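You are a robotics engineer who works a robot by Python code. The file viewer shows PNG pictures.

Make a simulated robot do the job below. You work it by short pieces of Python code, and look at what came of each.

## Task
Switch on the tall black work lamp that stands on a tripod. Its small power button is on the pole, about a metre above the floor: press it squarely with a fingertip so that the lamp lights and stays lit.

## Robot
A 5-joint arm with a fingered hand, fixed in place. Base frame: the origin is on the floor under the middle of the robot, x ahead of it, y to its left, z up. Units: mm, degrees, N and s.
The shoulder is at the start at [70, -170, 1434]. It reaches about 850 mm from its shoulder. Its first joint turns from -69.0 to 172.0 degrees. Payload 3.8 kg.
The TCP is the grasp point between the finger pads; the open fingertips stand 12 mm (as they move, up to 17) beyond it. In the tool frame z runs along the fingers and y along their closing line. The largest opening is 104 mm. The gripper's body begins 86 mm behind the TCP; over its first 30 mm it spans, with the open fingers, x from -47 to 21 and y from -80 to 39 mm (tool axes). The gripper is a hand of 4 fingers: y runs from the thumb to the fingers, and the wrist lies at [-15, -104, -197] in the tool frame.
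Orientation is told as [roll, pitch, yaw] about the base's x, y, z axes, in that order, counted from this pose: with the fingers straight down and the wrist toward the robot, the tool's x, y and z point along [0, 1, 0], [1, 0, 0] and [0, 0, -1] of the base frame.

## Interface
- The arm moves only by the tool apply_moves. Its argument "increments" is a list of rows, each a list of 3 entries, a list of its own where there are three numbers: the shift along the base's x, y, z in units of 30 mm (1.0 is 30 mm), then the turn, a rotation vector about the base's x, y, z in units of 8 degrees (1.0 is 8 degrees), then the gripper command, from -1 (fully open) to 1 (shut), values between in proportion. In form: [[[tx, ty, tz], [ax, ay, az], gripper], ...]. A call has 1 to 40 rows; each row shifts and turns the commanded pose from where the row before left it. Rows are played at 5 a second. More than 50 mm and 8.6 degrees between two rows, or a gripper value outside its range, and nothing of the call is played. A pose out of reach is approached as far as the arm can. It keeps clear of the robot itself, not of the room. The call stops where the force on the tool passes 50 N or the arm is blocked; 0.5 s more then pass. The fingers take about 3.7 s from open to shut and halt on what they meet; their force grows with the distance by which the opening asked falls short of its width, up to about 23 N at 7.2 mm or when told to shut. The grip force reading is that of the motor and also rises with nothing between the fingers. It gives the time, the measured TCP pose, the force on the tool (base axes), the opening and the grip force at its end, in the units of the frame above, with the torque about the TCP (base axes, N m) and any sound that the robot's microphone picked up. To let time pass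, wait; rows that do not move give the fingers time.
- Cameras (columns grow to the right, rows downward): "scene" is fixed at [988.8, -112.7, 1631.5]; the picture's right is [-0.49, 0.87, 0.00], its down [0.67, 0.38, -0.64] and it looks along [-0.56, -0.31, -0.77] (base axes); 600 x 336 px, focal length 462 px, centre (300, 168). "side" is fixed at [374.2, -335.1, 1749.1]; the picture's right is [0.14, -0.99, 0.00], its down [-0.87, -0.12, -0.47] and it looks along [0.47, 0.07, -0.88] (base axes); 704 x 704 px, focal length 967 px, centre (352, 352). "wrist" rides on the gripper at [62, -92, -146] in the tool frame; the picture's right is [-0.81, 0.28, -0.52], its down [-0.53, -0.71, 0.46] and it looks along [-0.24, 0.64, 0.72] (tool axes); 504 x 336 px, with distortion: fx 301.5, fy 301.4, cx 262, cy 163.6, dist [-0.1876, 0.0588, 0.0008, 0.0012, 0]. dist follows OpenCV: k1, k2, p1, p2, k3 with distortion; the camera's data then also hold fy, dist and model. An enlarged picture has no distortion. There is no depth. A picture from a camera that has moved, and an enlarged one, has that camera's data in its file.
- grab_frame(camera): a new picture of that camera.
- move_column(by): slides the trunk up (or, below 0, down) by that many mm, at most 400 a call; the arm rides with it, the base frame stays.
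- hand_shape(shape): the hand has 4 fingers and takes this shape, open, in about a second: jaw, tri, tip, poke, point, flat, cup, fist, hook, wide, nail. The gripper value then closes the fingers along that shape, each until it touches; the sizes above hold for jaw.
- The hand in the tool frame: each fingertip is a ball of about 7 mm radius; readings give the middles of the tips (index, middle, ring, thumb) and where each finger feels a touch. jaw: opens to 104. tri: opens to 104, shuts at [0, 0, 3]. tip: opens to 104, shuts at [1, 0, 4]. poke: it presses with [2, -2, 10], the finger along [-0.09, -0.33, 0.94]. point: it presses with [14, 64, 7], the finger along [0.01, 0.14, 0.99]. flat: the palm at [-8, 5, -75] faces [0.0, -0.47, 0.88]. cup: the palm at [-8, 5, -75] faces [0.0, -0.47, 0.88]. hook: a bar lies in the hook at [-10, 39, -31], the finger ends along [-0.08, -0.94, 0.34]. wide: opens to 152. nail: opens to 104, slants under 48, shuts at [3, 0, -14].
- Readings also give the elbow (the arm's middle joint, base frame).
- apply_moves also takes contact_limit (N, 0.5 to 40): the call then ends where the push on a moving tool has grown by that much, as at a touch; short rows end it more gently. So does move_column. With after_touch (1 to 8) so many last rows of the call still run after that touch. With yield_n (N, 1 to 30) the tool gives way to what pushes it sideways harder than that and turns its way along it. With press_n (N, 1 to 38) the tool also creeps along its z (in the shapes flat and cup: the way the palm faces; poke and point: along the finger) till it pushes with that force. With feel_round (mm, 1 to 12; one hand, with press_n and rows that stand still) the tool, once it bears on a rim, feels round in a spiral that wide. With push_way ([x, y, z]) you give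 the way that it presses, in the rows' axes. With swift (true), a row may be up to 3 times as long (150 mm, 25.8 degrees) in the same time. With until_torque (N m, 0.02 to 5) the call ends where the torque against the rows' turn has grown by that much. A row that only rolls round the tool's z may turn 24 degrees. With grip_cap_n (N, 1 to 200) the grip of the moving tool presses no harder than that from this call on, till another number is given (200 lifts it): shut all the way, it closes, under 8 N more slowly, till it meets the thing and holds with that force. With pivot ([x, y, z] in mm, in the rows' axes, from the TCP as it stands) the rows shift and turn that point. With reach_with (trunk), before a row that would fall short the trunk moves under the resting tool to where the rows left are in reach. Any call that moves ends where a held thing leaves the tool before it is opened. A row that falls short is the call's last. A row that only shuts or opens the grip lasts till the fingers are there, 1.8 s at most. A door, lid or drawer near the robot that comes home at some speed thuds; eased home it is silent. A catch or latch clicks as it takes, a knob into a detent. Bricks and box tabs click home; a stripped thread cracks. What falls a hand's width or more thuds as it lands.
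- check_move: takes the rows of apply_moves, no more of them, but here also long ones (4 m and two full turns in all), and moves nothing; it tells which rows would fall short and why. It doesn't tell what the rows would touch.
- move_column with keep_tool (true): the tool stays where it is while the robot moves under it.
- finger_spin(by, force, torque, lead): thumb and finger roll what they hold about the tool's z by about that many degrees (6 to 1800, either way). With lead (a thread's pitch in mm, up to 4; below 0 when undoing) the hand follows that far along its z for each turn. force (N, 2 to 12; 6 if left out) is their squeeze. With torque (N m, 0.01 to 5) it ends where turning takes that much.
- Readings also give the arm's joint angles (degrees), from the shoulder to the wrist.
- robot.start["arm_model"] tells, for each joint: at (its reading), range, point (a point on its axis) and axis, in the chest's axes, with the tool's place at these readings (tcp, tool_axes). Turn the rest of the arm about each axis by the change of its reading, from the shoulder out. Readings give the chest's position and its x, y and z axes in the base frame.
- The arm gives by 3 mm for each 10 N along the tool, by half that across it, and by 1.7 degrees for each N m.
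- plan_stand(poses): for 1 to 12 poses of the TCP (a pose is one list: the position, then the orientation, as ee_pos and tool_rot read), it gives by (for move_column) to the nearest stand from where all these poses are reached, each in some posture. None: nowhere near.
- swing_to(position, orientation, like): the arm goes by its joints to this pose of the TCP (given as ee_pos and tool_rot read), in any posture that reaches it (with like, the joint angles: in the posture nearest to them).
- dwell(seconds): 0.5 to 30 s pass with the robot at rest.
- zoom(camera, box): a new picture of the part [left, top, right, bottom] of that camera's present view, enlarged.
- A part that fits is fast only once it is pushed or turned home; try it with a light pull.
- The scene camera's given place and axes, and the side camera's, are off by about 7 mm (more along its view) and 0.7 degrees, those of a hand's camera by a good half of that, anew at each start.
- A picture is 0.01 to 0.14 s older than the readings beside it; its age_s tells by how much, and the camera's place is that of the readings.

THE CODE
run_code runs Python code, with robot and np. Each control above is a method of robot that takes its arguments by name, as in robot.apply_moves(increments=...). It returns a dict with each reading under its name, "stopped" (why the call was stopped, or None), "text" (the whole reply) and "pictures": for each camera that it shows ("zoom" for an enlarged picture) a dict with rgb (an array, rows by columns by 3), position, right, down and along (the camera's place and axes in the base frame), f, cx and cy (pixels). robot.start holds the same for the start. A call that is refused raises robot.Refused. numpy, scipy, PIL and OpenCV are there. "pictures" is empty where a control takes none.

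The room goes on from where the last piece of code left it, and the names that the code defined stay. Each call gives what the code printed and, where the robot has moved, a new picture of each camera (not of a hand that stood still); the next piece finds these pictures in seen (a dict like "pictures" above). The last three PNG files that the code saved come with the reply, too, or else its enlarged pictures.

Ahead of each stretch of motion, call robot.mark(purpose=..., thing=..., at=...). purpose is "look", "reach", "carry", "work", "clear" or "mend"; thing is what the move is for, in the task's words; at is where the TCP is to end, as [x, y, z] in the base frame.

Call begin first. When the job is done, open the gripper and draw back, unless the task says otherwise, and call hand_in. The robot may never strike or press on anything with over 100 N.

Request:
begin()

```text
The code runs in /workdir/runs/start0.
t: 0.0
ee_pos: [582.4, -407.6, 1152.8]
tool_rot: [0.0, -0.1, 0.0]
wrist_force: [0.6, -0.1, 0.5]
wrist_torque: [0.01, 0.02, 0.0]
finger_gap: 103.8
gripper_force: 0.0
shape: jaw
fingertips: [[5.5, 58.1, 2.8], [-11.2, 58.7, 4.8], [-27.4, 59.6, -0.1], [-0.4, -59.3, 1.8]]
joint angles: [-53.0, 137.4, 0.0, 89.0, 0.0, 1.0, 137.4]
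elbow: [285.2, -398.2, 1561.1]
trunk travel left (down, up): [-887.0, 53.0]
chest position: [0.9, -0.2, 1434.0]
chest axes: [[1.0, 0.0, -0.0001], [0.0, 1.0, 0.0003], [0.0001, -0.0003, 1.0]]
at 0 s; pictures: scene, wrist, side
```

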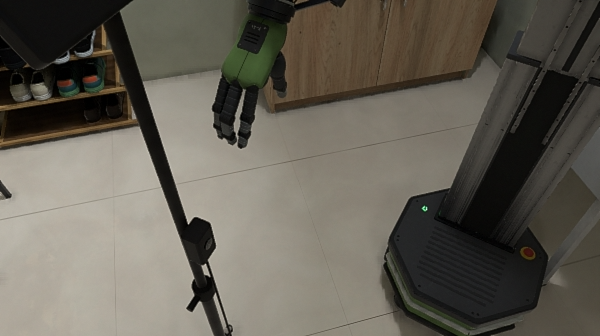

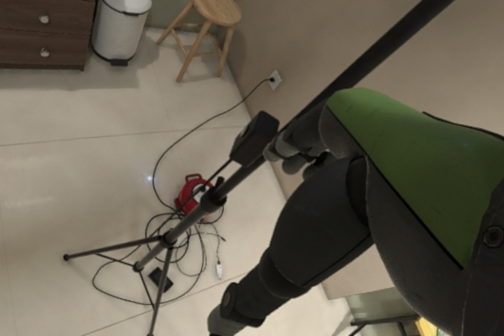

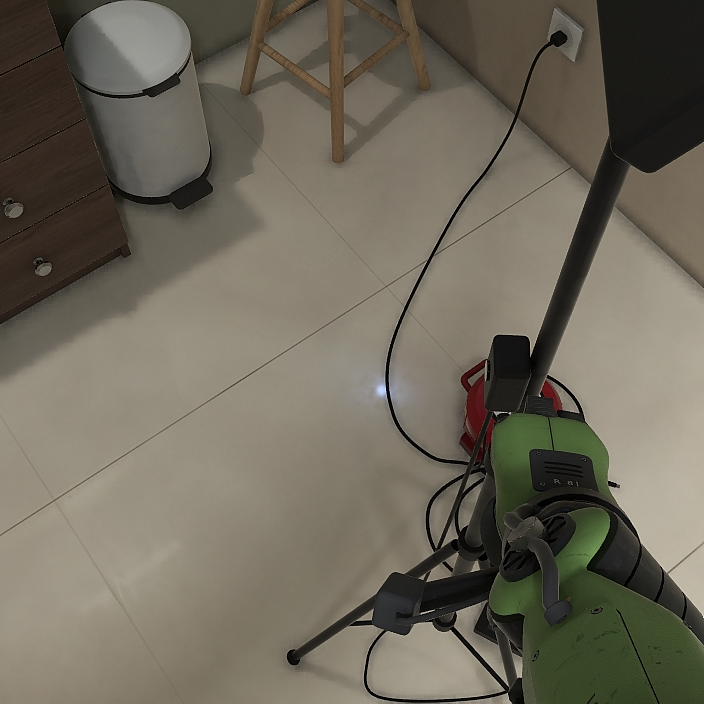

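```python
print(robot.start['arm_model'])
print(robot.start.keys())
from PIL import Image
Z={}
for c,b in [('scene',[160,200,240,280]),('side',[450,310,570,430]),('wrist',[215,95,295,175])]:
    r=robot.zoom(camera=c,box=b)
    Z[c]=r['pictures']['zoom']
    print({k:v for k,v in Z[c].items() if k!='rgb'},Z[c]['rgb'].shape)
    Image.fromarray(Z[c]['rgb']).save(f'z_{c}.png')
for c,p in robot.start['pictures'].items(): print(c,{k:v for k,v in p.items() if k!='rgb'})
```

```text
{'at': [-52.98, 137.41, 0.0, 89.05, 0.0, 0.97, 137.4], 'range': [[-66.0, 170.0], [-23.0, 147.0], [0.0, 0.0], [2.0, 144.0], [0.0, 0.0], [-115.0, 115.0], [-172.0, 172.0]], 'point': [[69.9, -100.1, 0.1], [69.9, -169.2, 0.1], [129.8, -238.1, 45.3], [287.3, -399.0, 127.0], [359.9, -420.1, 68.8], [477.9, -422.3, -83.7], [511.0, -422.3, -127.6]], 'axis': [[0.0, -1.0, 0.0003], [-0.6021, 0.0002, 0.7984], [0.0, 0.0, 0.0], [0.5404, 0.7363, 0.4074], [0.0, 0.0, 0.0], [0.5404, 0.7363, 0.4074], [0.6019, 0.0, -0.7985]], 'slides': [False, False, False, False, False, False, False], 'tcp': [582.3, -407.3, -280.9], 'tool_axes': [[-0.0002, 1.0, -0.0001], [1.0, 0.0002, 0.0001], [0.0001, -0.0001, -1.0]]}
dict_keys(['stopped', 'text', 't', 'ee_pos', 'tool_rot', 'wrist_force', 'wrist_torque', 'finger_gap', 'gripper_force', 'shape', 'fingertips', 'joint angles', 'elbow', 'trunk travel left (down, up)', 'chest position', 'chest axes', 'pictures', 'arm_model'])
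{'position': array([ 988.8, -112.7, 1631.5]), 'right': array([-0.4869,  0.8735,  0.    ]), 'down': array([ 0.6729,  0.3751, -0.6376]), 'along': array([-0.5569, -0.3104, -0.7704]), 'f': 1938.6, 'cx': 720.0, 'cy': -134.4, 'age_s': 0.015} (336, 600, 3)
{'position': array([ 374.2, -335.1, 1749.1]), 'right': array([ 0.141, -0.99 ,  0.   ]), 'down': array([-0.8731, -0.1243, -0.4714]), 'along': array([ 0.4667,  0.0665, -0.8819]), 'f': 5673.7, 'cx': -574.9, 'cy': 246.4, 'age_s': 0.03} (704, 704, 3)
{'position': array([ 492.3, -345.6, 1298.1]), 'right': array([ 0.275 , -0.8107,  0.5168]), 'down': array([-0.7132, -0.5325, -0.4558]), 'along': array([ 0.6447, -0.2432, -0.7247]), 'f': 1233.1, 'cx': 281.3, 'cy': 284.9, 'age_s': 0.023} (332, 504, 3)
scene {'position': array([ 988.8, -112.7, 1631.5]), 'right': array([-0.4869,  0.8735,  0.    ]), 'down': array([ 0.6729,  0.3751, -0.6376]), 'along': array([-0.5569, -0.3104, -0.7704]), 'f': 461.6, 'cx': 300.0, 'cy': 168.0, 'age_s': 0.015}
wrist {'position': array([ 492.3, -345.6, 1298.1]), 'right': array([ 0.275 , -0.8107,  0.5168]), 'down': array([-0.7132, -0.5325, -0.4558]), 'along': array([ 0.6447, -0.2432, -0.7247]), 'f': 301.5, 'cx': 262.0, 'cy': 163.6, 'fy': 301.4, 'dist': array([-0.1876,  0.0588,  0.0008,  0.0012,  0.    ]), 'model': 'radial', 'age_s': 0.023}
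side {'position': array([ 374.2, -335.1, 1749.1]), 'right': array([ 0.141, -0.99 ,  0.   ]), 'down': array([-0.8731, -0.1243, -0.4714]), 'along': array([ 0.4667,  0.0665, -0.8819]), 'f': 967.1, 'cx': 352.0, 'cy': 352.0, 'age_s': 0.03}
at 0 s; pictures: z_scene.png, z_side.png, z_wrist.png
```

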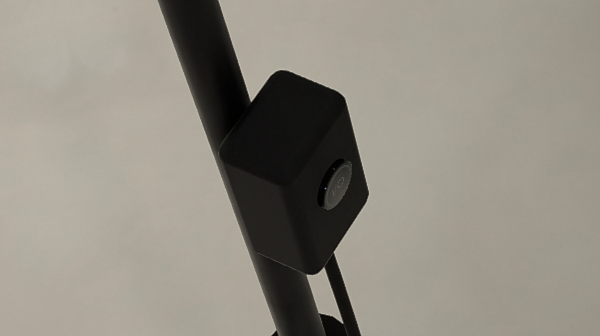

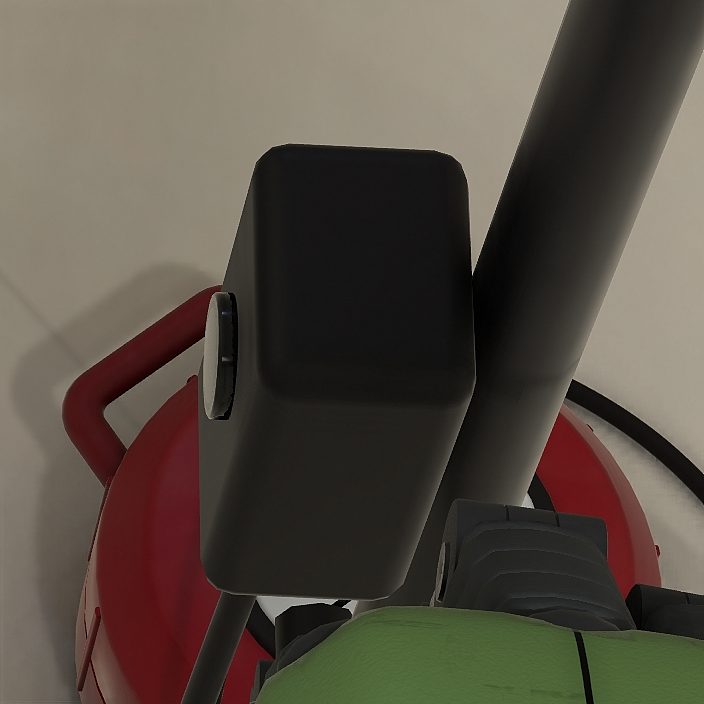

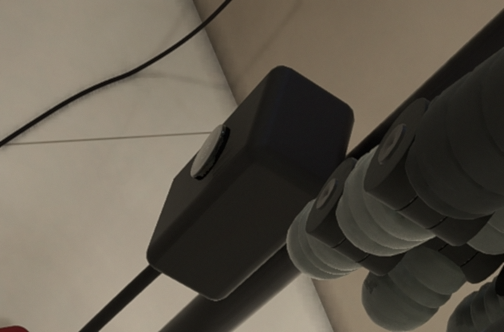

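```python
def ray(p,u,v):
    d=p['along']+p['right']*(u-p['cx'])/p['f']+p['down']*(v-p['cy'])/p['f']
    return np.array(p['position']),d/np.linalg.norm(d)
def tri(rs):
    A=np.zeros((3,3));b=np.zeros(3)
    for o,d in rs:
        M=np.eye(3)-np.outer(d,d);A+=M;b+=M@o
    x=np.linalg.solve(A,b)
    return x,[round(float(np.linalg.norm(np.cross(x-o,d))),1) for o,d in rs]
def proj(p,X):
    d=np.array(X)-p['position'];z=d@p['along']
    return np.array([p['cx']+p['f']*(d@p['right'])/z,p['cy']+p['f']*(d@p['down'])/z])
rs=[ray(Z['scene'],338,185),ray(Z['side'],212,355),ray(Z['wrist'],206,151)]
print(tri(rs))
for i,j in [(0,1),(0,2),(1,2)]: print(tri([rs[i],rs[j]]))
Z2={}
for c,b in [('scene',[170,212,226,268]),('side',[450,315,567,432]),('wrist',[225,108,285,168])]:
    r=robot.zoom(camera=c,box=b)
    Z2[c]=r['pictures']['zoom']
    im=(255*(Z2[c]['rgb']/255.)**0.5).astype(np.uint8)
    I=Image.fromarray(im)
    if c!='side': I=I.resize((I.width*2,I.height*2),Image.LANCZOS)
    I.save(f'z_{c}.png')
```

```text
(array([ 750.74968228, -395.51036613, 1038.3322087 ]), [2.3, 2.6, 0.6])
(array([ 750.56082618, -395.75800291, 1037.39065111]), [2.4, 2.4])
(array([ 751.70977523, -396.46276574, 1038.73326372]), [1.0, 1.0])
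(array([ 745.1502705 , -393.60908303, 1044.9271163 ]), [0.7, 0.7])
at 0 s; pictures: z_scene.png, z_side.png, z_wrist.png
```

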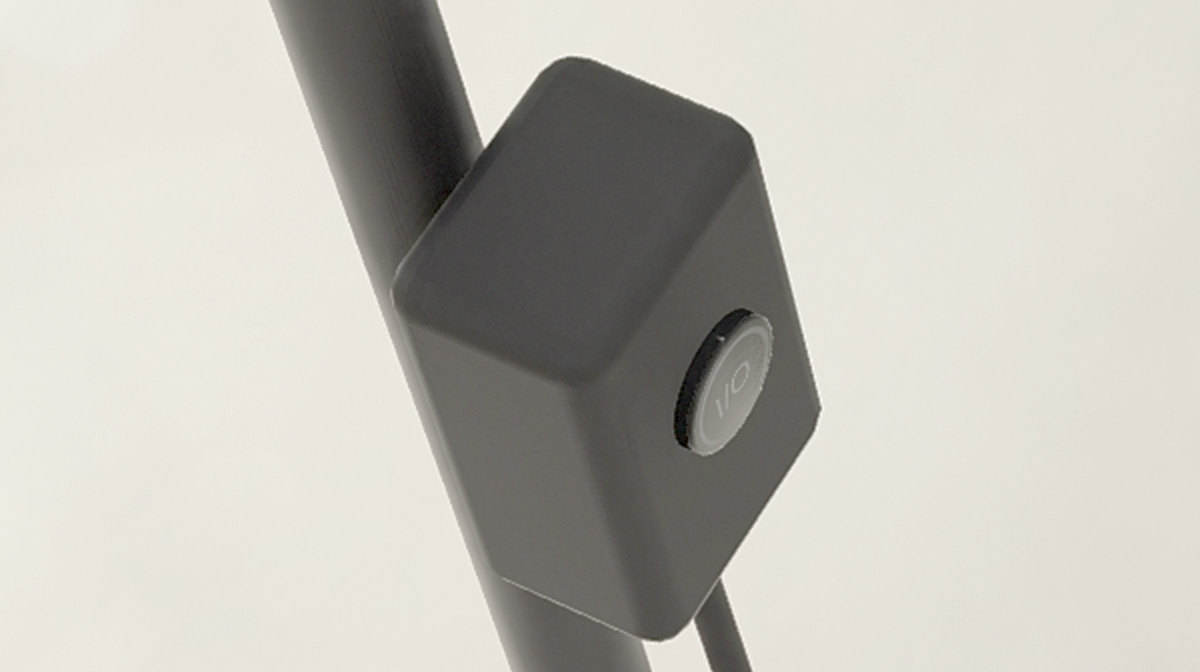

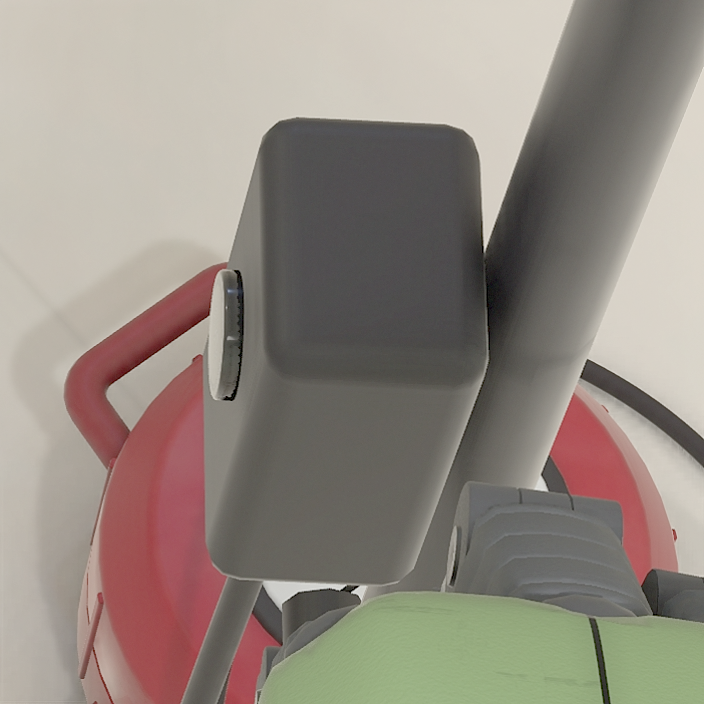

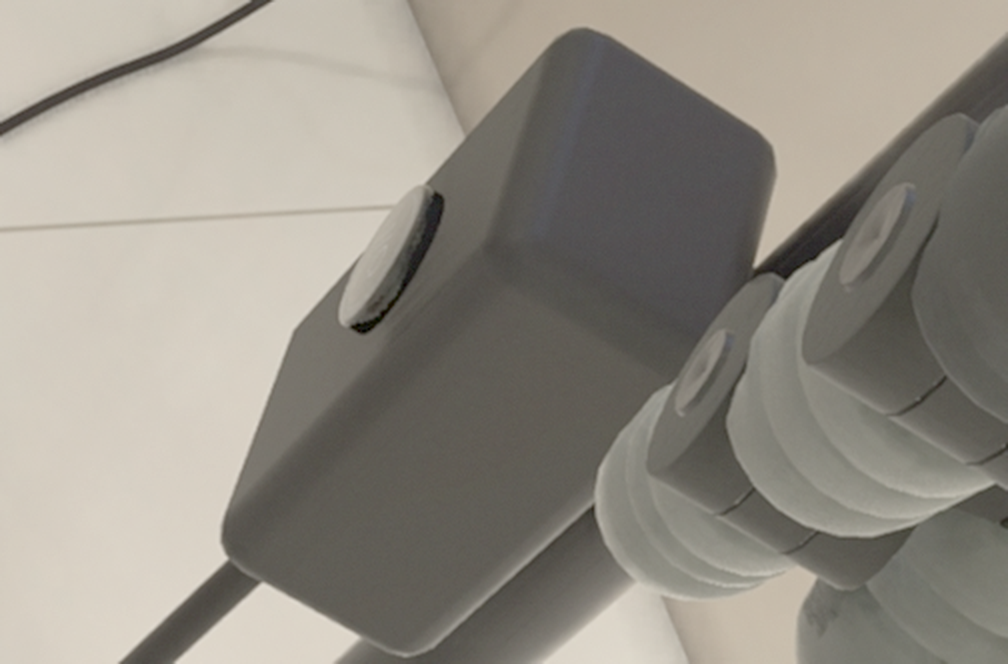

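```python
def onz(p,u,v,z):
    o,d=ray(p,u,v);return o+d*(z-o[2])/d[2]
rs=[ray(Z2['scene'],731/2,385/2),ray(Z2['side'],217,335),ray(Z2['wrist'],382/2,256/2)]
B,e=tri(rs);print(B,e)
# top corners
print(tri([ray(Z2['scene'],588/2,380/2),ray(Z2['side'],275,125),ray(Z2['wrist'],580/2,32/2)]))
print(tri([ray(Z2['scene'],748/2,135/2),ray(Z2['side'],275,372),ray(Z2['wrist'],505/2,255/2)]))
zt=1074
def ang(a,b): d=b-a;return np.degrees(np.arctan2(d[1],d[0]))
for nm,p,a,b,s in [('side far',Z2['side'],(295,118),(450,125),1),('side right',Z2['side'],(480,165),(488,350),1),('side bottom',Z2['side'],(235,578),(390,584),1),
                 ('scene back',Z2['scene'],(400,268),(545,73),2),('scene far',Z2['scene'],(595,59),(730,117),2),('scene bot',Z2['scene'],(690,623),(815,420),2),('scene bot2',Z2['scene'],(503,577),(640,637),2),
                 ('wrist far',Z2['wrist'],(605,35),(755,130),2),('wrist bot',Z2['wrist'],(245,570),(385,650),2),('wrist bot front',Z2['wrist'],(225,515),(293,335),2)]:
    A=onz(p,a[0]/s,a[1]/s,zt);Bb=onz(p,b[0]/s,b[1]/s,zt);print(nm,A.round(),Bb.round(),ang(A,Bb))
S=robot.start['pictures']
import cv2
def rayw(p,u,v):
    K=np.array([[p['f'],0,p['cx']],[0,p['fy'],p['cy']],[0,0,1]])
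    x,y=cv2.undistortPoints(np.array([[[u,v]]],float),K,p['dist'])[0,0]
    d=p['along']+p['right']*x+p['down']*y
    return p['position'],d/np.linalg.norm(d)
print('foot',onz(S['side'],293,657,10))
for uv in [(66,257),(150,336),(222,180)]:
    o,d=rayw(S['wrist'],*uv);print(o+d*(10-o[2])/d[2])
print('head',tri([ray(S['scene'],112,15),ray(S['side'],617,155)]))
```

```text
[ 750.80347385 -395.58239126 1038.31055479] [2.4, 2.8, 0.7]
(array([ 769.24013144, -398.50976397, 1065.29863879]), [1.6, 2.6, 1.1])
(array([ 732.60848621, -401.36625151, 1065.7984651 ]), [2.3, 3.3, 1.3])
side far [ 764. -398. 1074.] [ 765. -419. 1074.] -84.86504842923006
side right [ 760. -423. 1074.] [ 733. -426. 1074.] -174.6851735475491
side bottom [ 695. -395. 1074.] [ 697. -415. 1074.] -84.33503755260371
scene back [ 772. -424. 1074.] [ 742. -426. 1074.] -176.36945643476133
scene far [ 738. -422. 1074.] [ 736. -403. 1074.] 93.58712825478129
scene bot [ 793. -367. 1074.] [ 765. -370. 1074.] -173.91115199856517
scene bot2 [ 798. -388. 1074.] [ 797. -370. 1074.] 94.7078105868175
wrist far [ 762. -400. 1074.] [ 764. -419. 1074.] -85.34142304147458
wrist bot [ 674. -390. 1074.] [ 675. -405. 1074.] -86.28964457871476
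wrist bot front [ 678. -386. 1074.] [ 701. -385. 1074.] 4.5454249416325165
foot [ 682.58223262 -187.11188678   10.        ]
[ 700.18665164 -182.61071361   10.        ]
[ 583.71563053 -605.38349931   10.        ]
[1387.96684133 -604.12634713   10.        ]
head (array([ 723.31784916, -441.38646895, 1373.33406573]), [24.5, 24.5])
at 0 s; pictures: none, as the robot has not moved
```

```python
from scipy.spatial.transform import Rotation as Rot
from scipy.optimize import least_squares
np.set_printoptions(suppress=True,precision=2,linewidth=160)
AM=robot.start['arm_model']
J=[0,1,3,5,6]
q0=np.array(AM['at'])[J];lo=np.array(AM['range'])[J,0];hi=np.array(AM['range'])[J,1]
PT=np.array(AM['point'])[J];AX=np.array(AM['axis'])[J];AX/=np.linalg.norm(AX,axis=1)[:,None]
T0=np.array(AM['tool_axes']).T
R0=np.array([[0,1,0],[1,0,0],[0,0,-1.]]).T
CH=np.array(robot.start['chest position'])
def fk(q,dz=0):
    R=np.eye(3);t=np.zeros(3);pts=[]
    for i in range(5):
        pts.append(R@PT[i]+t)
        Ri=Rot.from_rotvec(AX[i]*np.radians(q[i]-q0[i])).as_matrix()
        t=t+R@(PT[i]-Ri@PT[i]);R=R@Ri
    c=CH+[0,0,dz]
    return R@np.array(AM['tcp'])+t+c,R@T0,np.array(pts)+c
def rpy(R): return Rot.from_matrix(R@R0.T).as_euler('xyz',degrees=True)
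def Rof(r): return Rot.from_euler('xyz',r,degrees=True).as_matrix()@R0
d=np.array([np.sin(np.radians(5)),-np.cos(np.radians(5)),0])
SH={'poke':(np.array([2,-2,10.]),np.array([-.09,-.33,.94])),'point':(np.array([14,64,7.]),np.array([.01,.14,.99]))}
def ik(tip,dirn,shape,dz,qi,w=200):
    a,f=SH[shape];f=f/np.linalg.norm(f)
    def res(q):
        p,R,_=fk(q,dz);return np.r_[p+R@a-tip,w*(R@f-dirn)]
    s=least_squares(res,np.clip(qi,lo+1.1,hi-1.1),bounds=(lo+1,hi-1))
    p,R,_=fk(s.x,dz)
    return s.x,np.linalg.norm(s.fun[:3]),np.degrees(np.arccos(np.clip((R@f)@dirn,-1,1)))
rng=np.random.default_rng(0)
for sh in SH:
  for dz in [50,0,-100,-200,-300,-400]:
    sols=[]
    for k in range(25):
        q,e,a=ik(B,d,sh,dz,q0 if k==0 else rng.uniform(lo,hi),w=60)
        if e<5 and a<25 and not any(np.abs(q-s).max()<3 for s in sols):
            sols.append(q);p,R,pts=fk(q,dz)
            print(sh,dz,q.round(),round(e,1),round(a,1),'rpy',rpy(R).round(),'elbow',pts[2].round(),'wrist',pts[3].round())
```

```text
poke 50 [ 43.  13.  32. -18. -83.] 1.2 16.5 rpy [-66.  21.  44.] elbow [ 320. -247. 1265.] wrist [ 581. -306. 1168.]
poke 50 [ 50.  13.   3.  23. -79.] 1.9 16.9 rpy [-78.   6.  41.] elbow [ 344. -246. 1296.] wrist [ 549. -310. 1108.]
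poke 0 [ 40.  14.  49. -32. -82.] 1.2 15.8 rpy [-66.  22.  43.] elbow [ 306. -252. 1202.] wrist [ 585. -303. 1171.]
poke 0 [ 48.  14.   3.  42. -74.] 2.2 18.8 rpy [-89.  -8.  43.] elbow [ 337. -250. 1238.] wrist [ 534. -319. 1043.]
poke -100 [ 40.  16.  67. -49. -81.] 1.2 14.4 rpy [-68.  21.  41.] elbow [ 305. -261. 1104.] wrist [ 582. -298. 1163.]
poke -100 [ 50.  15.   3.  62. -69.] 2.6 22.7 rpy [-106.  -23.   52.] elbow [ 342. -258. 1147.] wrist [ 544. -332.  961.]
poke -200 [ 44.  17.  77. -59. -80.] 1.2 13.1 rpy [-71.  18.  39.] elbow [ 320. -268. 1023.] wrist [ 574. -294. 1149.]
poke -300 [ 51.  18.  83. -65. -80.] 1.2 12.1 rpy [-75.  13.  37.] elbow [ 341. -272.  953.] wrist [ 565. -292. 1129.]
poke -400 [ 59.  18.  84. -67. -79.] 1.1 11.7 rpy [-79.   6.  36.] elbow [ 364. -273.  895.] wrist [ 555. -291. 1105.]
at 0 s; pictures: none, as the robot has not moved
```

```python
for sh in ['poke']:
  for dz in [50,0,-100,-200,-300,-400,-500,-600,-700,-800,-880]:
    sols=[]
    for k in range(40):
        q,e,a=ik(B,d,sh,dz,q0 if k==0 else rng.uniform(lo,hi),w=20)
        if e<3 and a<50 and q[2]>5 and not any(np.abs(q-s).max()<5 for s in sols):
            sols.append(q);p,R,pts=fk(q,dz)
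            print(sh,dz,q.round(),round(e,1),round(a,1),'f',R@SH[sh][1],'rpy',rpy(R).round(),'elbow',pts[2].round(),'wrist',pts[3].round())
for c in ['scene','side','wrist']:
    im=(255*(S[c]['rgb']/255.)**0.65).astype(np.uint8);I=Image.fromarray(im)
    I.resize((I.width*2,I.height*2),Image.LANCZOS).save(f'z_{c}.png')
```

```text
poke 50 [ 43.  13.  32. -18. -83.] 0.1 16.5 f [ 0.32 -0.93 -0.16] rpy [-66.  21.  44.] elbow [ 320. -247. 1264.] wrist [ 582. -305. 1168.]
poke 0 [ 40.  14.  49. -32. -82.] 0.1 15.9 f [ 0.31 -0.94 -0.16] rpy [-66.  22.  43.] elbow [ 306. -252. 1201.] wrist [ 585. -302. 1170.]
poke -100 [ 40.  16.  67. -49. -81.] 0.1 14.5 f [ 0.29 -0.95 -0.14] rpy [-68.  21.  41.] elbow [ 306. -260. 1104.] wrist [ 582. -298. 1163.]
poke -200 [ 44.  17.  77. -59. -80.] 0.1 13.2 f [ 0.28 -0.95 -0.11] rpy [-71.  18.  39.] elbow [ 320. -267. 1023.] wrist [ 574. -294. 1149.]
poke -300 [ 51.  17.  83. -65. -80.] 0.1 12.2 f [ 0.28 -0.96 -0.08] rpy [-75.  12.  37.] elbow [ 341. -271.  953.] wrist [ 565. -291. 1129.]
poke -400 [ 59.  18.  84. -67. -79.] 0.1 11.8 f [ 0.28 -0.96 -0.05] rpy [-79.   6.  36.] elbow [ 364. -272.  895.] wrist [ 555. -290. 1105.]
poke -500 [ 69.  17.  81. -66. -79.] 0.1 11.9 f [ 0.29 -0.96 -0.03] rpy [-83.  -1.  36.] elbow [ 384. -270.  846.] wrist [ 548. -292. 1079.]
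poke -600 [ 80.  16.  74. -62. -80.] 0.1 12.6 f [ 0.3  -0.95  0.  ] rpy [-88.  -8.  37.] elbow [ 397. -265.  807.] wrist [ 543. -294. 1050.]
poke -700 [ 92.  15.  62. -54. -80.] 0.1 13.8 f [ 0.32 -0.95  0.04] rpy [-92. -15.  39.] elbow [ 397. -257.  777.] wrist [ 541. -299. 1020.]
poke -800 [107.  14.  41. -38. -81.] 0.1 15.3 f [ 0.33 -0.94  0.09] rpy [-99. -23.  43.] elbow [ 377. -249.  761.] wrist [ 545. -304.  985.]
at 0 s; pictures: z_scene.png, z_side.png, z_wrist.png
```

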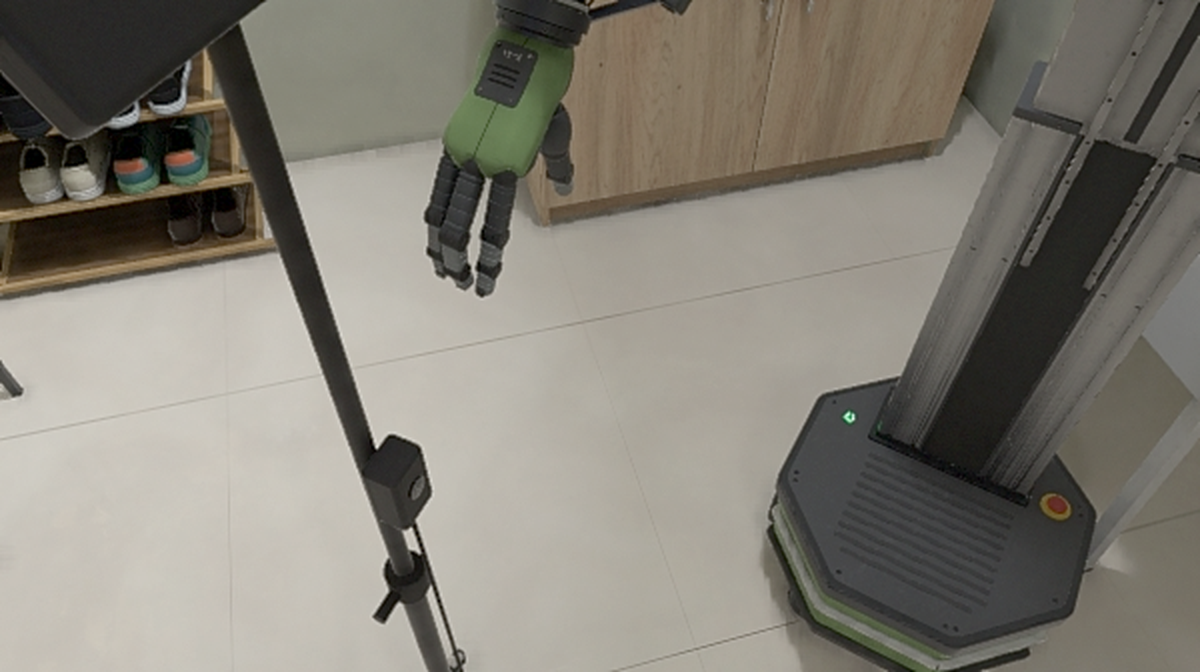

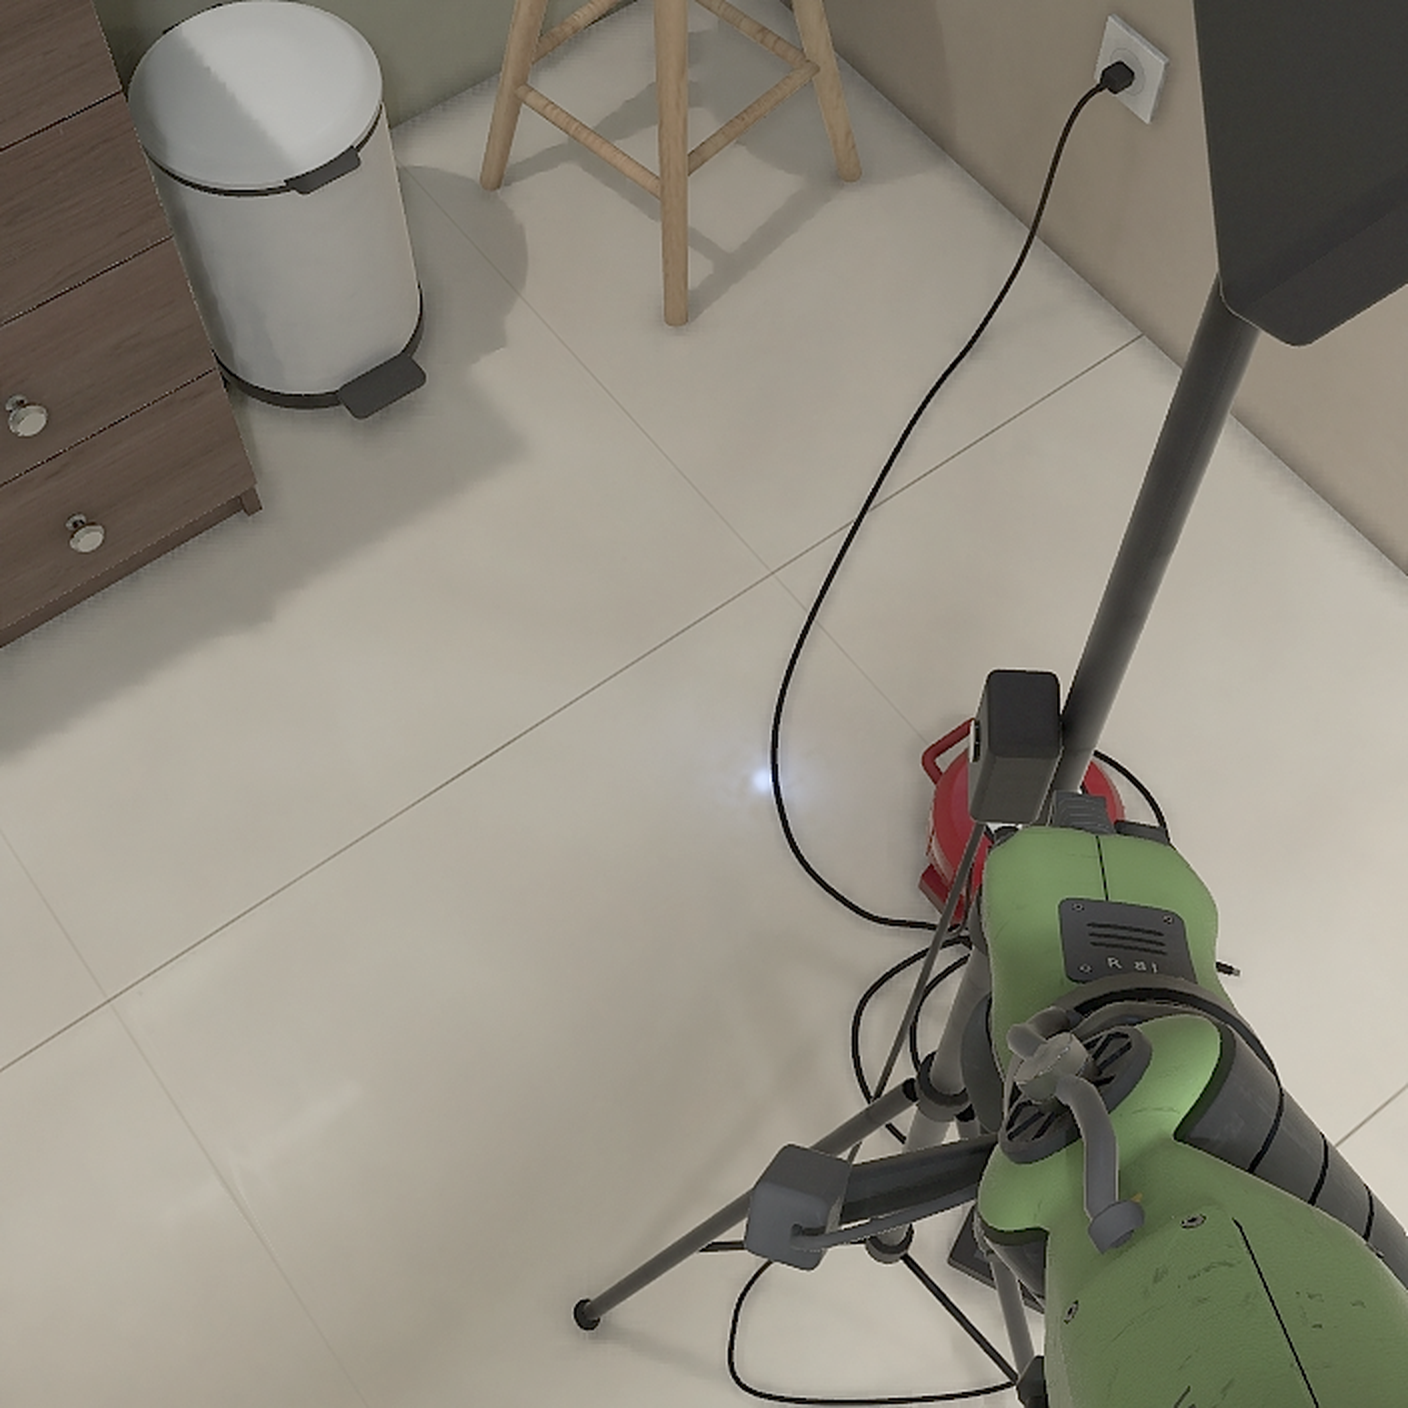

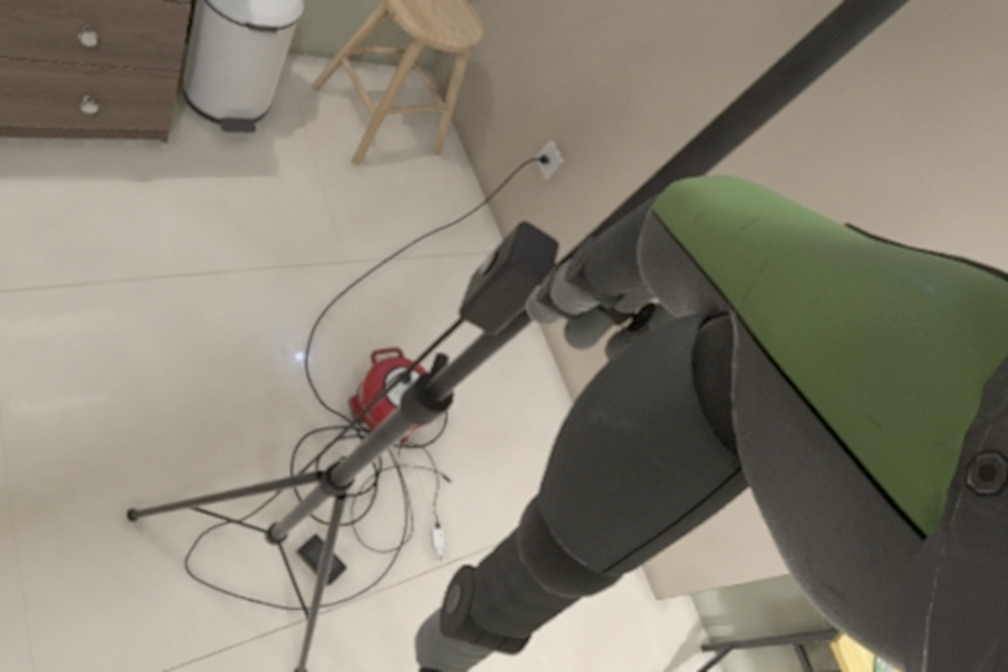

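```python
print('wall',onz(S['side'],425,27,0),onz(S['side'],704,288,0))
print('cab',onz(S['scene'],273,112,0),onz(S['scene'],470,77,0),'shoe',onz(S['scene'],137,125,0))
POLE=B+d*48
DZ=-200
a_tip,f_tip=SH['poke']
pre=B-d*55
qb,e,an=ik(B,d,'poke',DZ,[44,17,77,-59,-80],w=10);print(qb,e,an)
qp,e,an=ik(pre,d,'poke',DZ,qb,w=10);print(qp,e,an)
pb,Rb,_=fk(qb,DZ);pp,Rp,_=fk(qp,DZ)
print('d in tool',Rb.T@d,'rpy',rpy(Rp),rpy(Rb),'cam',pp+Rp@[62,-92,-146])
ps,Rs,_=fk(q0,DZ)
N=22
def path_res(x):
    Q=np.vstack([q0,x.reshape(-1,5),qp]);F=[fk(q,DZ) for q in Q]
    r=[]
    for i in range(N):
        r+=list((F[i+1][0]-F[i][0])/12);r+=list(np.degrees(Rot.from_matrix(F[i+1][1]@F[i][1].T).as_rotvec())/4);r+=list((Q[i+1]-Q[i])/8)
    for i in range(1,N):
        p,R,_=F[i]
        for h in ([2,-2,10],[-47,41,-12],[-47,-20,-12]):
            r.append(max(0,85-np.linalg.norm((p+R@h-POLE)[:2]))/10)
    return np.array(r)
x0=np.linspace(q0,qp,N+1)[1:-1]
x0[:,2]+=25*np.sin(np.linspace(0,np.pi,N+1)[1:-1])
s=least_squares(path_res,x0.ravel(),bounds=(np.tile(lo+3,N-1),np.tile(hi-3,N-1)),max_nfev=25)
Q=np.vstack([q0,s.x.reshape(-1,5),qp])
for q in Q:
    p,R,pts=fk(q,DZ)
    print(q.round(),p.round(),rpy(R).round(),'elb',pts[2].round(),'wr',pts[3].round(),'clear',round(min(np.linalg.norm((p+R@h-POLE)[:2]) for h in ([2,-2,10],[-47,41,-12],[-47,-20,-12],[23,41,-12]))))
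print(robot.plan_stand(poses=[list(pp)+list(rpy(Rp)),list(pb)+list(rpy(Rb))])['text'])
```

```text
wall [2237.58 -254.01    0.  ] [1558.08 -922.33    0.  ]
cab [ -447.33 -1070.81     0.  ] [-1209.99  -271.25     0.  ] shoe [  -38.39 -1612.92    -0.  ]
[ 44.47  16.72  77.04 -58.69 -80.29] 0.03362019063605588 13.198915604580133
[ 42.21  12.33  83.46 -62.13 -80.87] 0.04587950791395773 17.555107347121
d in tool [-0.11 -0.54  0.84] rpy [-69.7   15.71  43.32] [-71.07  17.51  39.13] cam [ 567.88 -279.1  1060.62]
[-53. 137.  89.   1. 137.] [ 583. -408.  953.] [-0. -0.  0.] elb [ 288. -399. 1361.] wr [ 479. -422. 1150.] clear 131
[-49. 133.  94.  -4. 129.] [ 573. -413.  962.] [-2. -4.  3.] elb [ 264. -419. 1363.] wr [ 456. -426. 1152.] clear 140
[-45. 127.  99.  -9. 120.] [ 563. -418.  971.] [-5. -8.  6.] elb [ 237. -439. 1359.] wr [ 433. -428. 1153.] clear 150
[-41. 121. 103. -13. 110.] [ 554. -422.  980.] [ -8. -12.   9.] elb [ 208. -460. 1349.] wr [ 411. -430. 1151.] clear 159
[-36. 114. 107. -17. 100.] [ 547. -426.  987.] [-12. -16.  12.] elb [ 177. -479. 1330.] wr [ 391. -431. 1147.] clear 167
[-31. 107. 110. -20.  89.] [ 541. -428.  993.] [-16. -20.  15.] elb [ 147. -495. 1302.] wr [ 373. -430. 1141.] clear 175
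[-27.  98. 112. -23.  78.] [ 539. -429.  998.] [-21. -23.  18.] elb [ 120. -505. 1265.] wr [ 359. -427. 1131.] clear 180
[-22.  90. 114. -25.  66.] [ 539. -429. 1001.] [-26. -26.  20.] elb [  98. -509. 1222.] wr [ 349. -421. 1120.] clear 182
[-18.  81. 115. -28.  53.] [ 542. -427. 1004.] [-31. -29.  23.] elb [  83. -505. 1175.] wr [ 344. -413. 1108.] clear 182
[-13.  73. 116. -30.  41.] [ 548. -424. 1005.] [-37. -30.  25.] elb [  77. -493. 1128.] wr [ 345. -401. 1096.] clear 180
[ -8.  64. 116. -33.  29.] [ 556. -420. 1007.] [-43. -31.  27.] elb [  79. -475. 1084.] wr [ 350. -388. 1087.] clear 174
[ -4.  56. 116. -35.  17.] [ 567. -414. 1008.] [-48. -30.  29.] elb [  88. -452. 1045.] wr [ 359. -373. 1079.] clear 166
[  1.  49. 115. -38.   5.] [ 580. -408. 1010.] [-52. -29.  30.] elb [ 103. -426. 1013.] wr [ 372. -357. 1075.] clear 155
[  5.  43. 113. -40.  -6.] [ 594. -401. 1011.] [-56. -26.  31.] elb [ 122. -400.  988.] wr [ 388. -342. 1074.] clear 143
[  9.  37. 111. -43. -16.] [ 610. -394. 1014.] [-60. -23.  31.] elb [ 145. -374.  971.] wr [ 406. -328. 1077.] clear 131
[ 14.  32. 109. -46. -26.] [ 626. -386. 1016.] [-62. -19.  32.] elb [ 168. -349.  961.] wr [ 424. -315. 1081.] clear 119
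[ 18.  28. 107. -48. -35.] [ 643. -379. 1019.] [-64. -15.  33.] elb [ 192. -327.  957.] wr [ 444. -303. 1088.] clear 110
[ 22.  24. 104. -51. -44.] [ 659. -371. 1023.] [-66. -10.  34.] elb [ 215. -308.  958.] wr [ 463. -292. 1096.] clear 106
[ 26.  21. 100. -53. -52.] [ 676. -363. 1026.] [-67.  -5.  35.] elb [ 237. -291.  962.] wr [ 483. -283. 1106.] clear 104
[ 30.  18.  97. -56. -60.] [ 693. -355. 1030.] [-68.  -0.  37.] elb [ 258. -276.  970.] wr [ 503. -275. 1116.] clear 99
[ 34.  16.  93. -58. -67.] [ 710. -347. 1034.] [-69.   5.  39.] elb [ 279. -263.  981.] wr [ 523. -267. 1127.] clear 97
[ 38.  14.  88. -60. -74.] [ 726. -340. 1039.] [-70.  10.  41.] elb [ 298. -252.  993.] wr [ 543. -261. 1139.] clear 98
[ 42.  12.  83. -62. -81.] [ 742. -332. 1043.] [-70.  16.  43.] elb [ 316. -242. 1008.] wr [ 562. -255. 1151.] clear 103
by: -300.0
at 0 s; pictures: scene, wrist, side
```

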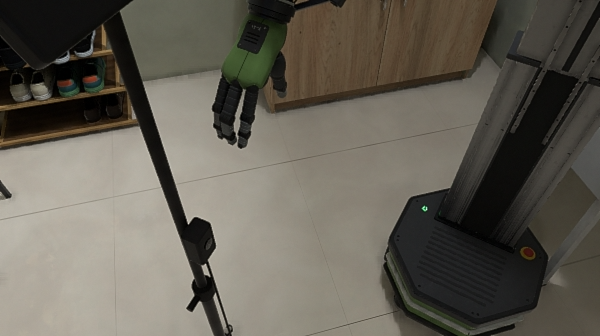

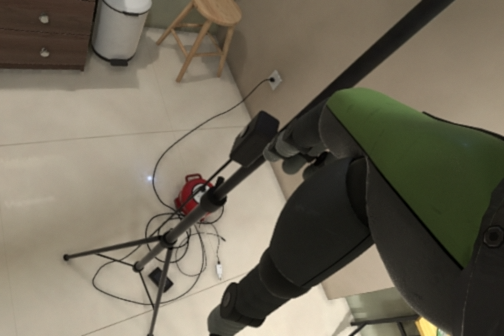

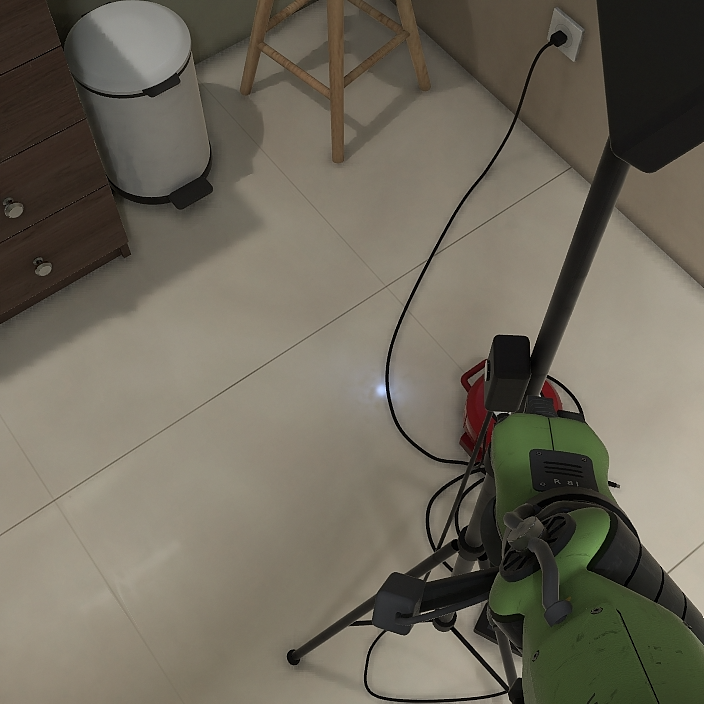

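```python
def rows_from(poses,p,R,g=-1):
    rows=[]
    for pn,Rn in poses:
        rows.append([list((pn-p)/30),list(np.degrees(Rot.from_matrix(Rn@R.T).as_rotvec())/8),g]);p,R=pn,Rn
    return rows
from scipy.interpolate import CubicSpline
cs=CubicSpline(np.linspace(0,1,N+1),Q)
u=np.linspace(0,1,29)[1:];u=u-0.5*np.sin(2*np.pi*u)/(2*np.pi)*0.5
poses=[fk(q,DZ)[:2] for q in cs(u)]
rows=rows_from(poses,ps,Rs)
print(max(np.linalg.norm(r[0])*30 for r in rows),max(np.linalg.norm(r[1])*8 for r in rows))
print(robot.check_move(increments=rows)['text'])
```

```text
16.641223324807434 5.044543359861238
every row is in reach
fingertips at the last pose, as now bent (base frame): [[782.0, -296.0, 1221.0], [790.0, -297.0, 1236.0], [795.0, -295.0, 1252.0], [702.0, -373.0, 1258.0]]
at 0 s; pictures: scene, wrist, side
```

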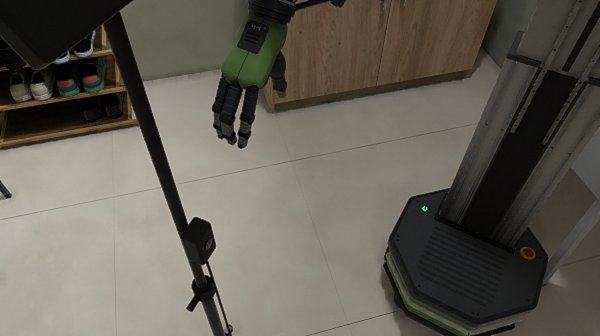

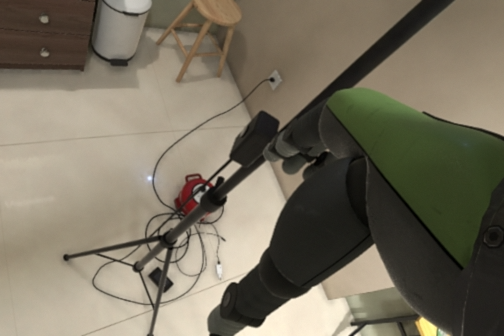

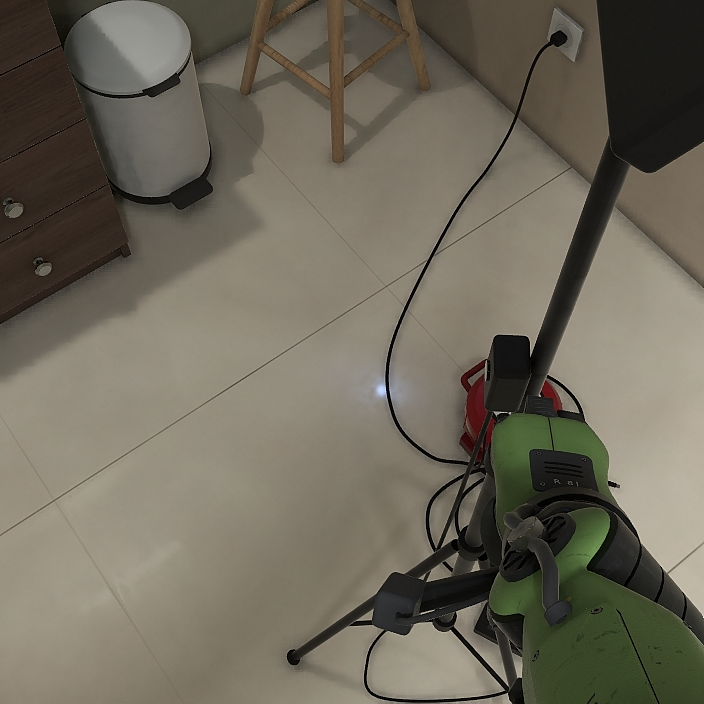

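```python
robot.mark(purpose='reach',thing='power button of the work lamp',at=[float(v) for v in pp.round()])
r=robot.hand_shape(shape='poke');print(r['text'])
r=robot.move_column(by=DZ);print(r['text'])
```

```text
t: 1.6
ee_pos: [582.2, -407.6, 1152.8]
tool_rot: [0.0, -0.1, 0.0]
wrist_force: [0.9, -0.3, 0.2]
wrist_torque: [0.02, -0.02, -0.02]
finger_gap: 0.0
gripper_force: 0.1
shape: poke
fingertips: [[2.0, 6.7, 5.5], [-9.5, -3.5, -44.1], [-25.1, -7.1, -51.7], [10.6, 1.4, -39.0]]
joint angles: [-53.0, 137.4, 0.0, 89.1, 0.0, 1.0, 137.4]
elbow: [287.1, -400.6, 1559.9]
trunk travel left (down, up): [-887.0, 53.0]
chest position: [0.8, -0.2, 1434.0]
chest axes: [[1.0, 0.0, 0.0], [0.0, 1.0, 0.0003], [0.0, -0.0003, 1.0]]
t: 4.4
ee_pos: [583.4, -407.5, 952.7]
tool_rot: [0.0, -0.1, 0.0]
wrist_force: [1.0, -0.3, -0.4]
wrist_torque: [0.01, 0.03, -0.03]
finger_gap: 0.0
gripper_force: 0.1
shape: poke
fingertips: [[2.8, 0.0, 3.2], [-9.5, -4.7, -47.0], [-25.2, -7.2, -55.0], [6.0, -3.8, -41.2]]
joint angles: [-53.0, 137.5, 0.0, 88.9, 0.0, 1.0, 137.5]
elbow: [286.2, -398.7, 1361.4]
trunk travel left (down, up): [-687.0, 253.0]
chest position: [0.5, -0.2, 1235.3]
chest axes: [[1.0, 0.0, 0.0], [0.0, 1.0, 0.0], [0.0, 0.0, 1.0]]
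at 4 s; pictures: scene, wrist, side
```

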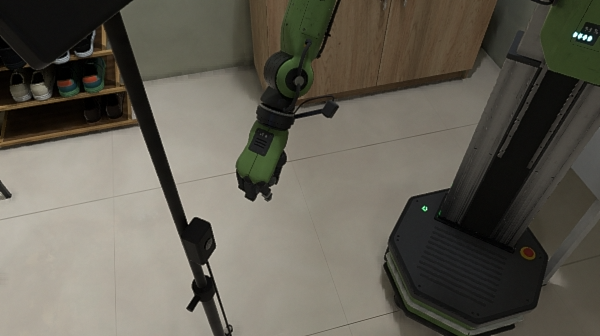

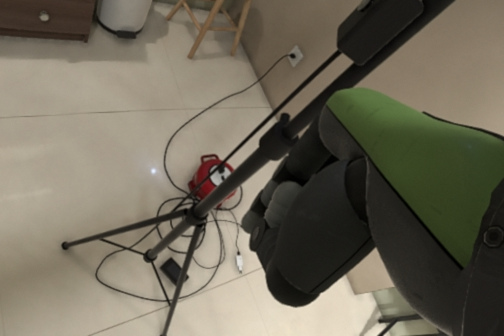

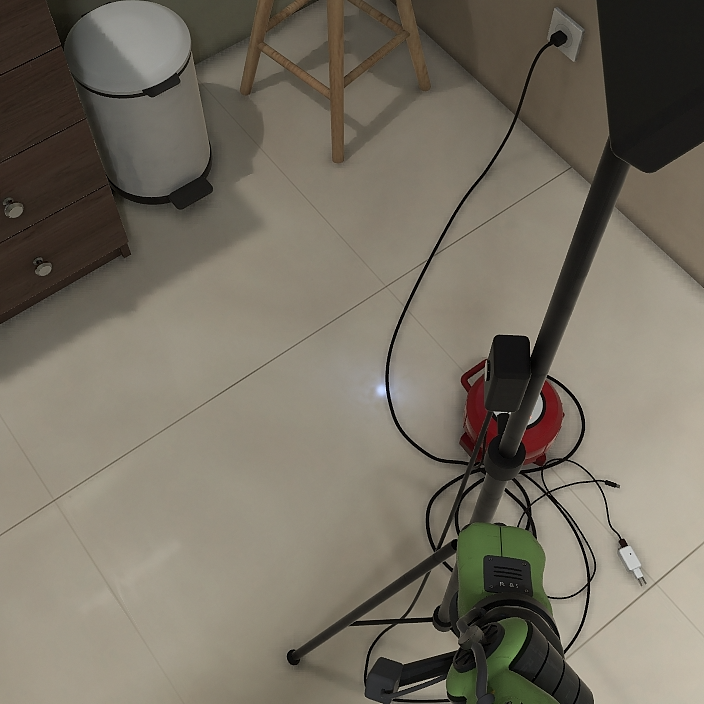

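```python
W1=seen['wrist']
BALL=np.array([2.8,0,3.2]);SH['ball']=(BALL,SH['poke'][1])
qp2,e,an=ik(B-d*52,d,'ball',DZ,qp,w=10);print(qp2,an)
Qn=cs(u)+np.outer(u**2,qp2-qp)
poses=[fk(q,DZ)[:2] for q in Qn]
rows=rows_from(poses,ps,Rs)
c=robot.check_move(increments=rows);print(c['text'])
if 'every row is in reach' in c['text']:
    robot.mark(purpose='reach',thing='power button of the work lamp',at=[float(v) for v in poses[-1][0].round()])
    r=robot.apply_moves(increments=rows);print(r['text'])
    print(poses[-1][0],rpy(poses[-1][1]))
    cmd=poses[-1]
```

```text
[ 42.81  13.04  81.75 -61.13 -80.78] 16.83350440013873
every row is in reach
fingertips at the last pose, as now bent (base frame): [[745.0, -344.0, 1038.0], [719.0, -310.0, 1067.0], [719.0, -307.0, 1085.0], [717.0, -312.0, 1051.0]]
t: 10.5
ee_pos: [744.2, -342.9, 1044.2]
tool_rot: [-69.9, 15.9, 42.5]
wrist_force: [-0.2, 0.7, 0.2]
wrist_torque: [0.03, 0.0, 0.0]
finger_gap: 0.0
gripper_force: 0.0
shape: poke
fingertips: [[2.8, 0.0, 3.2], [-9.5, -4.7, -47.0], [-25.2, -7.2, -55.0], [6.0, -3.8, -41.2]]
joint angles: [43.0, 13.1, 0.0, 82.0, 0.0, -61.6, -80.6]
elbow: [315.6, -244.7, 1009.4]
joints allow a turn about the tool's z of: [0.0, -20.0]
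trunk travel left (down, up): [-687.0, 253.0]
chest position: [-0.1, 1.1, 1233.5]
chest axes: [[1.0, 0.0, 0.0], [0.0, 1.0, 0.0001], [0.0, -0.0001, 1.0]]
[ 745.63 -341.62 1041.9 ] [-69.91  16.    42.63]
at 10 s; pictures: scene, wrist, side
```

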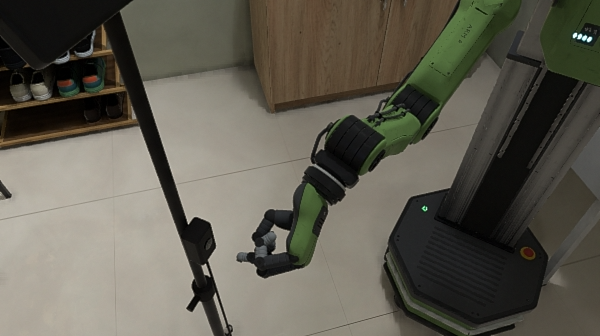

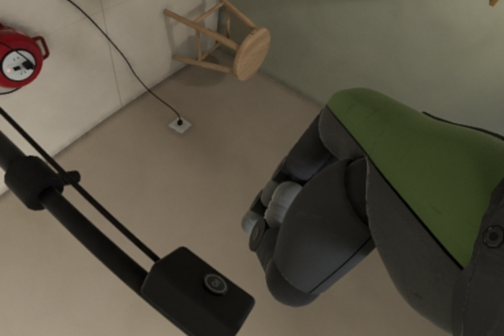

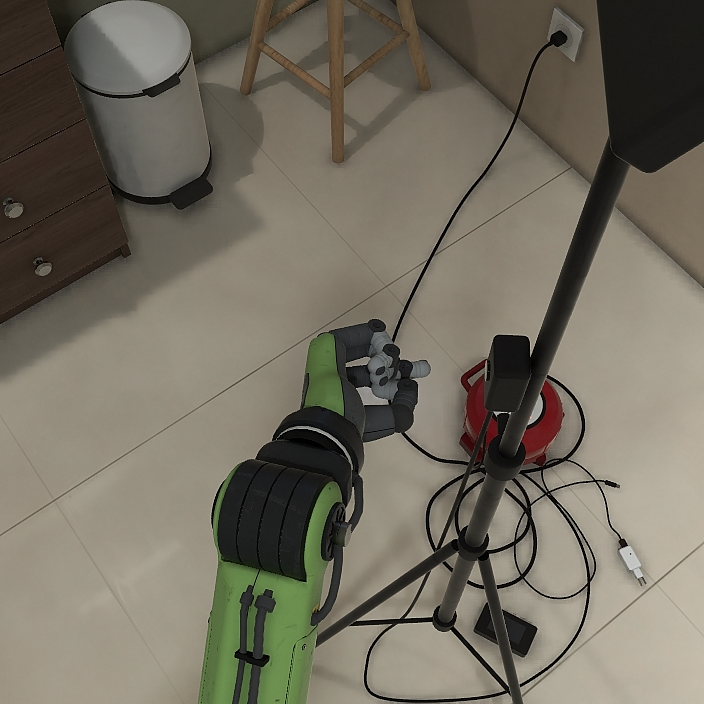

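```python
from PIL import ImageDraw
p_now=np.array(r['ee_pos']);R_now=Rof(r['tool_rot']);ball=p_now+R_now@BALL;print(ball)
Z3={}
for c,b in [('scene',[185,222,275,274]),('side',[395,310,512,427]),('wrist',[185,200,305,310])]:
    z=robot.zoom(camera=c,box=b)['pictures']['zoom'];Z3[c]=z
    I=Image.fromarray((255*(z['rgb']/255.)**0.6).astype(np.uint8))
    k=2
    I=I.resize((I.width*k,I.height*k),Image.LANCZOS);D=ImageDraw.Draw(I)
    uv=proj(z,ball)*k;rad=7*z['f']/np.linalg.norm(ball-z['position'])*k
    D.ellipse([uv[0]-rad,uv[1]-rad,uv[0]+rad,uv[1]+rad],outline='red')
    ub=proj(z,B)*k;D.ellipse([ub[0]-3,ub[1]-3,ub[0]+3,ub[1]+3],outline='yellow')
    print(c,uv,rad,ub)
    I.save(f'z_{c}.png')
```

```text
[ 744.83 -345.1  1040.61]
scene [747.24 430.11] 61.38597480735137 [349.03 288.18]
side [390.09 675.19] 101.8823870651211 [1129.13  706.1 ]
wrist [580.05 128.8 ] 63.9200406741218 [358.56 465.38]
at 10 s; pictures: z_scene.png, z_side.png, z_wrist.png
```

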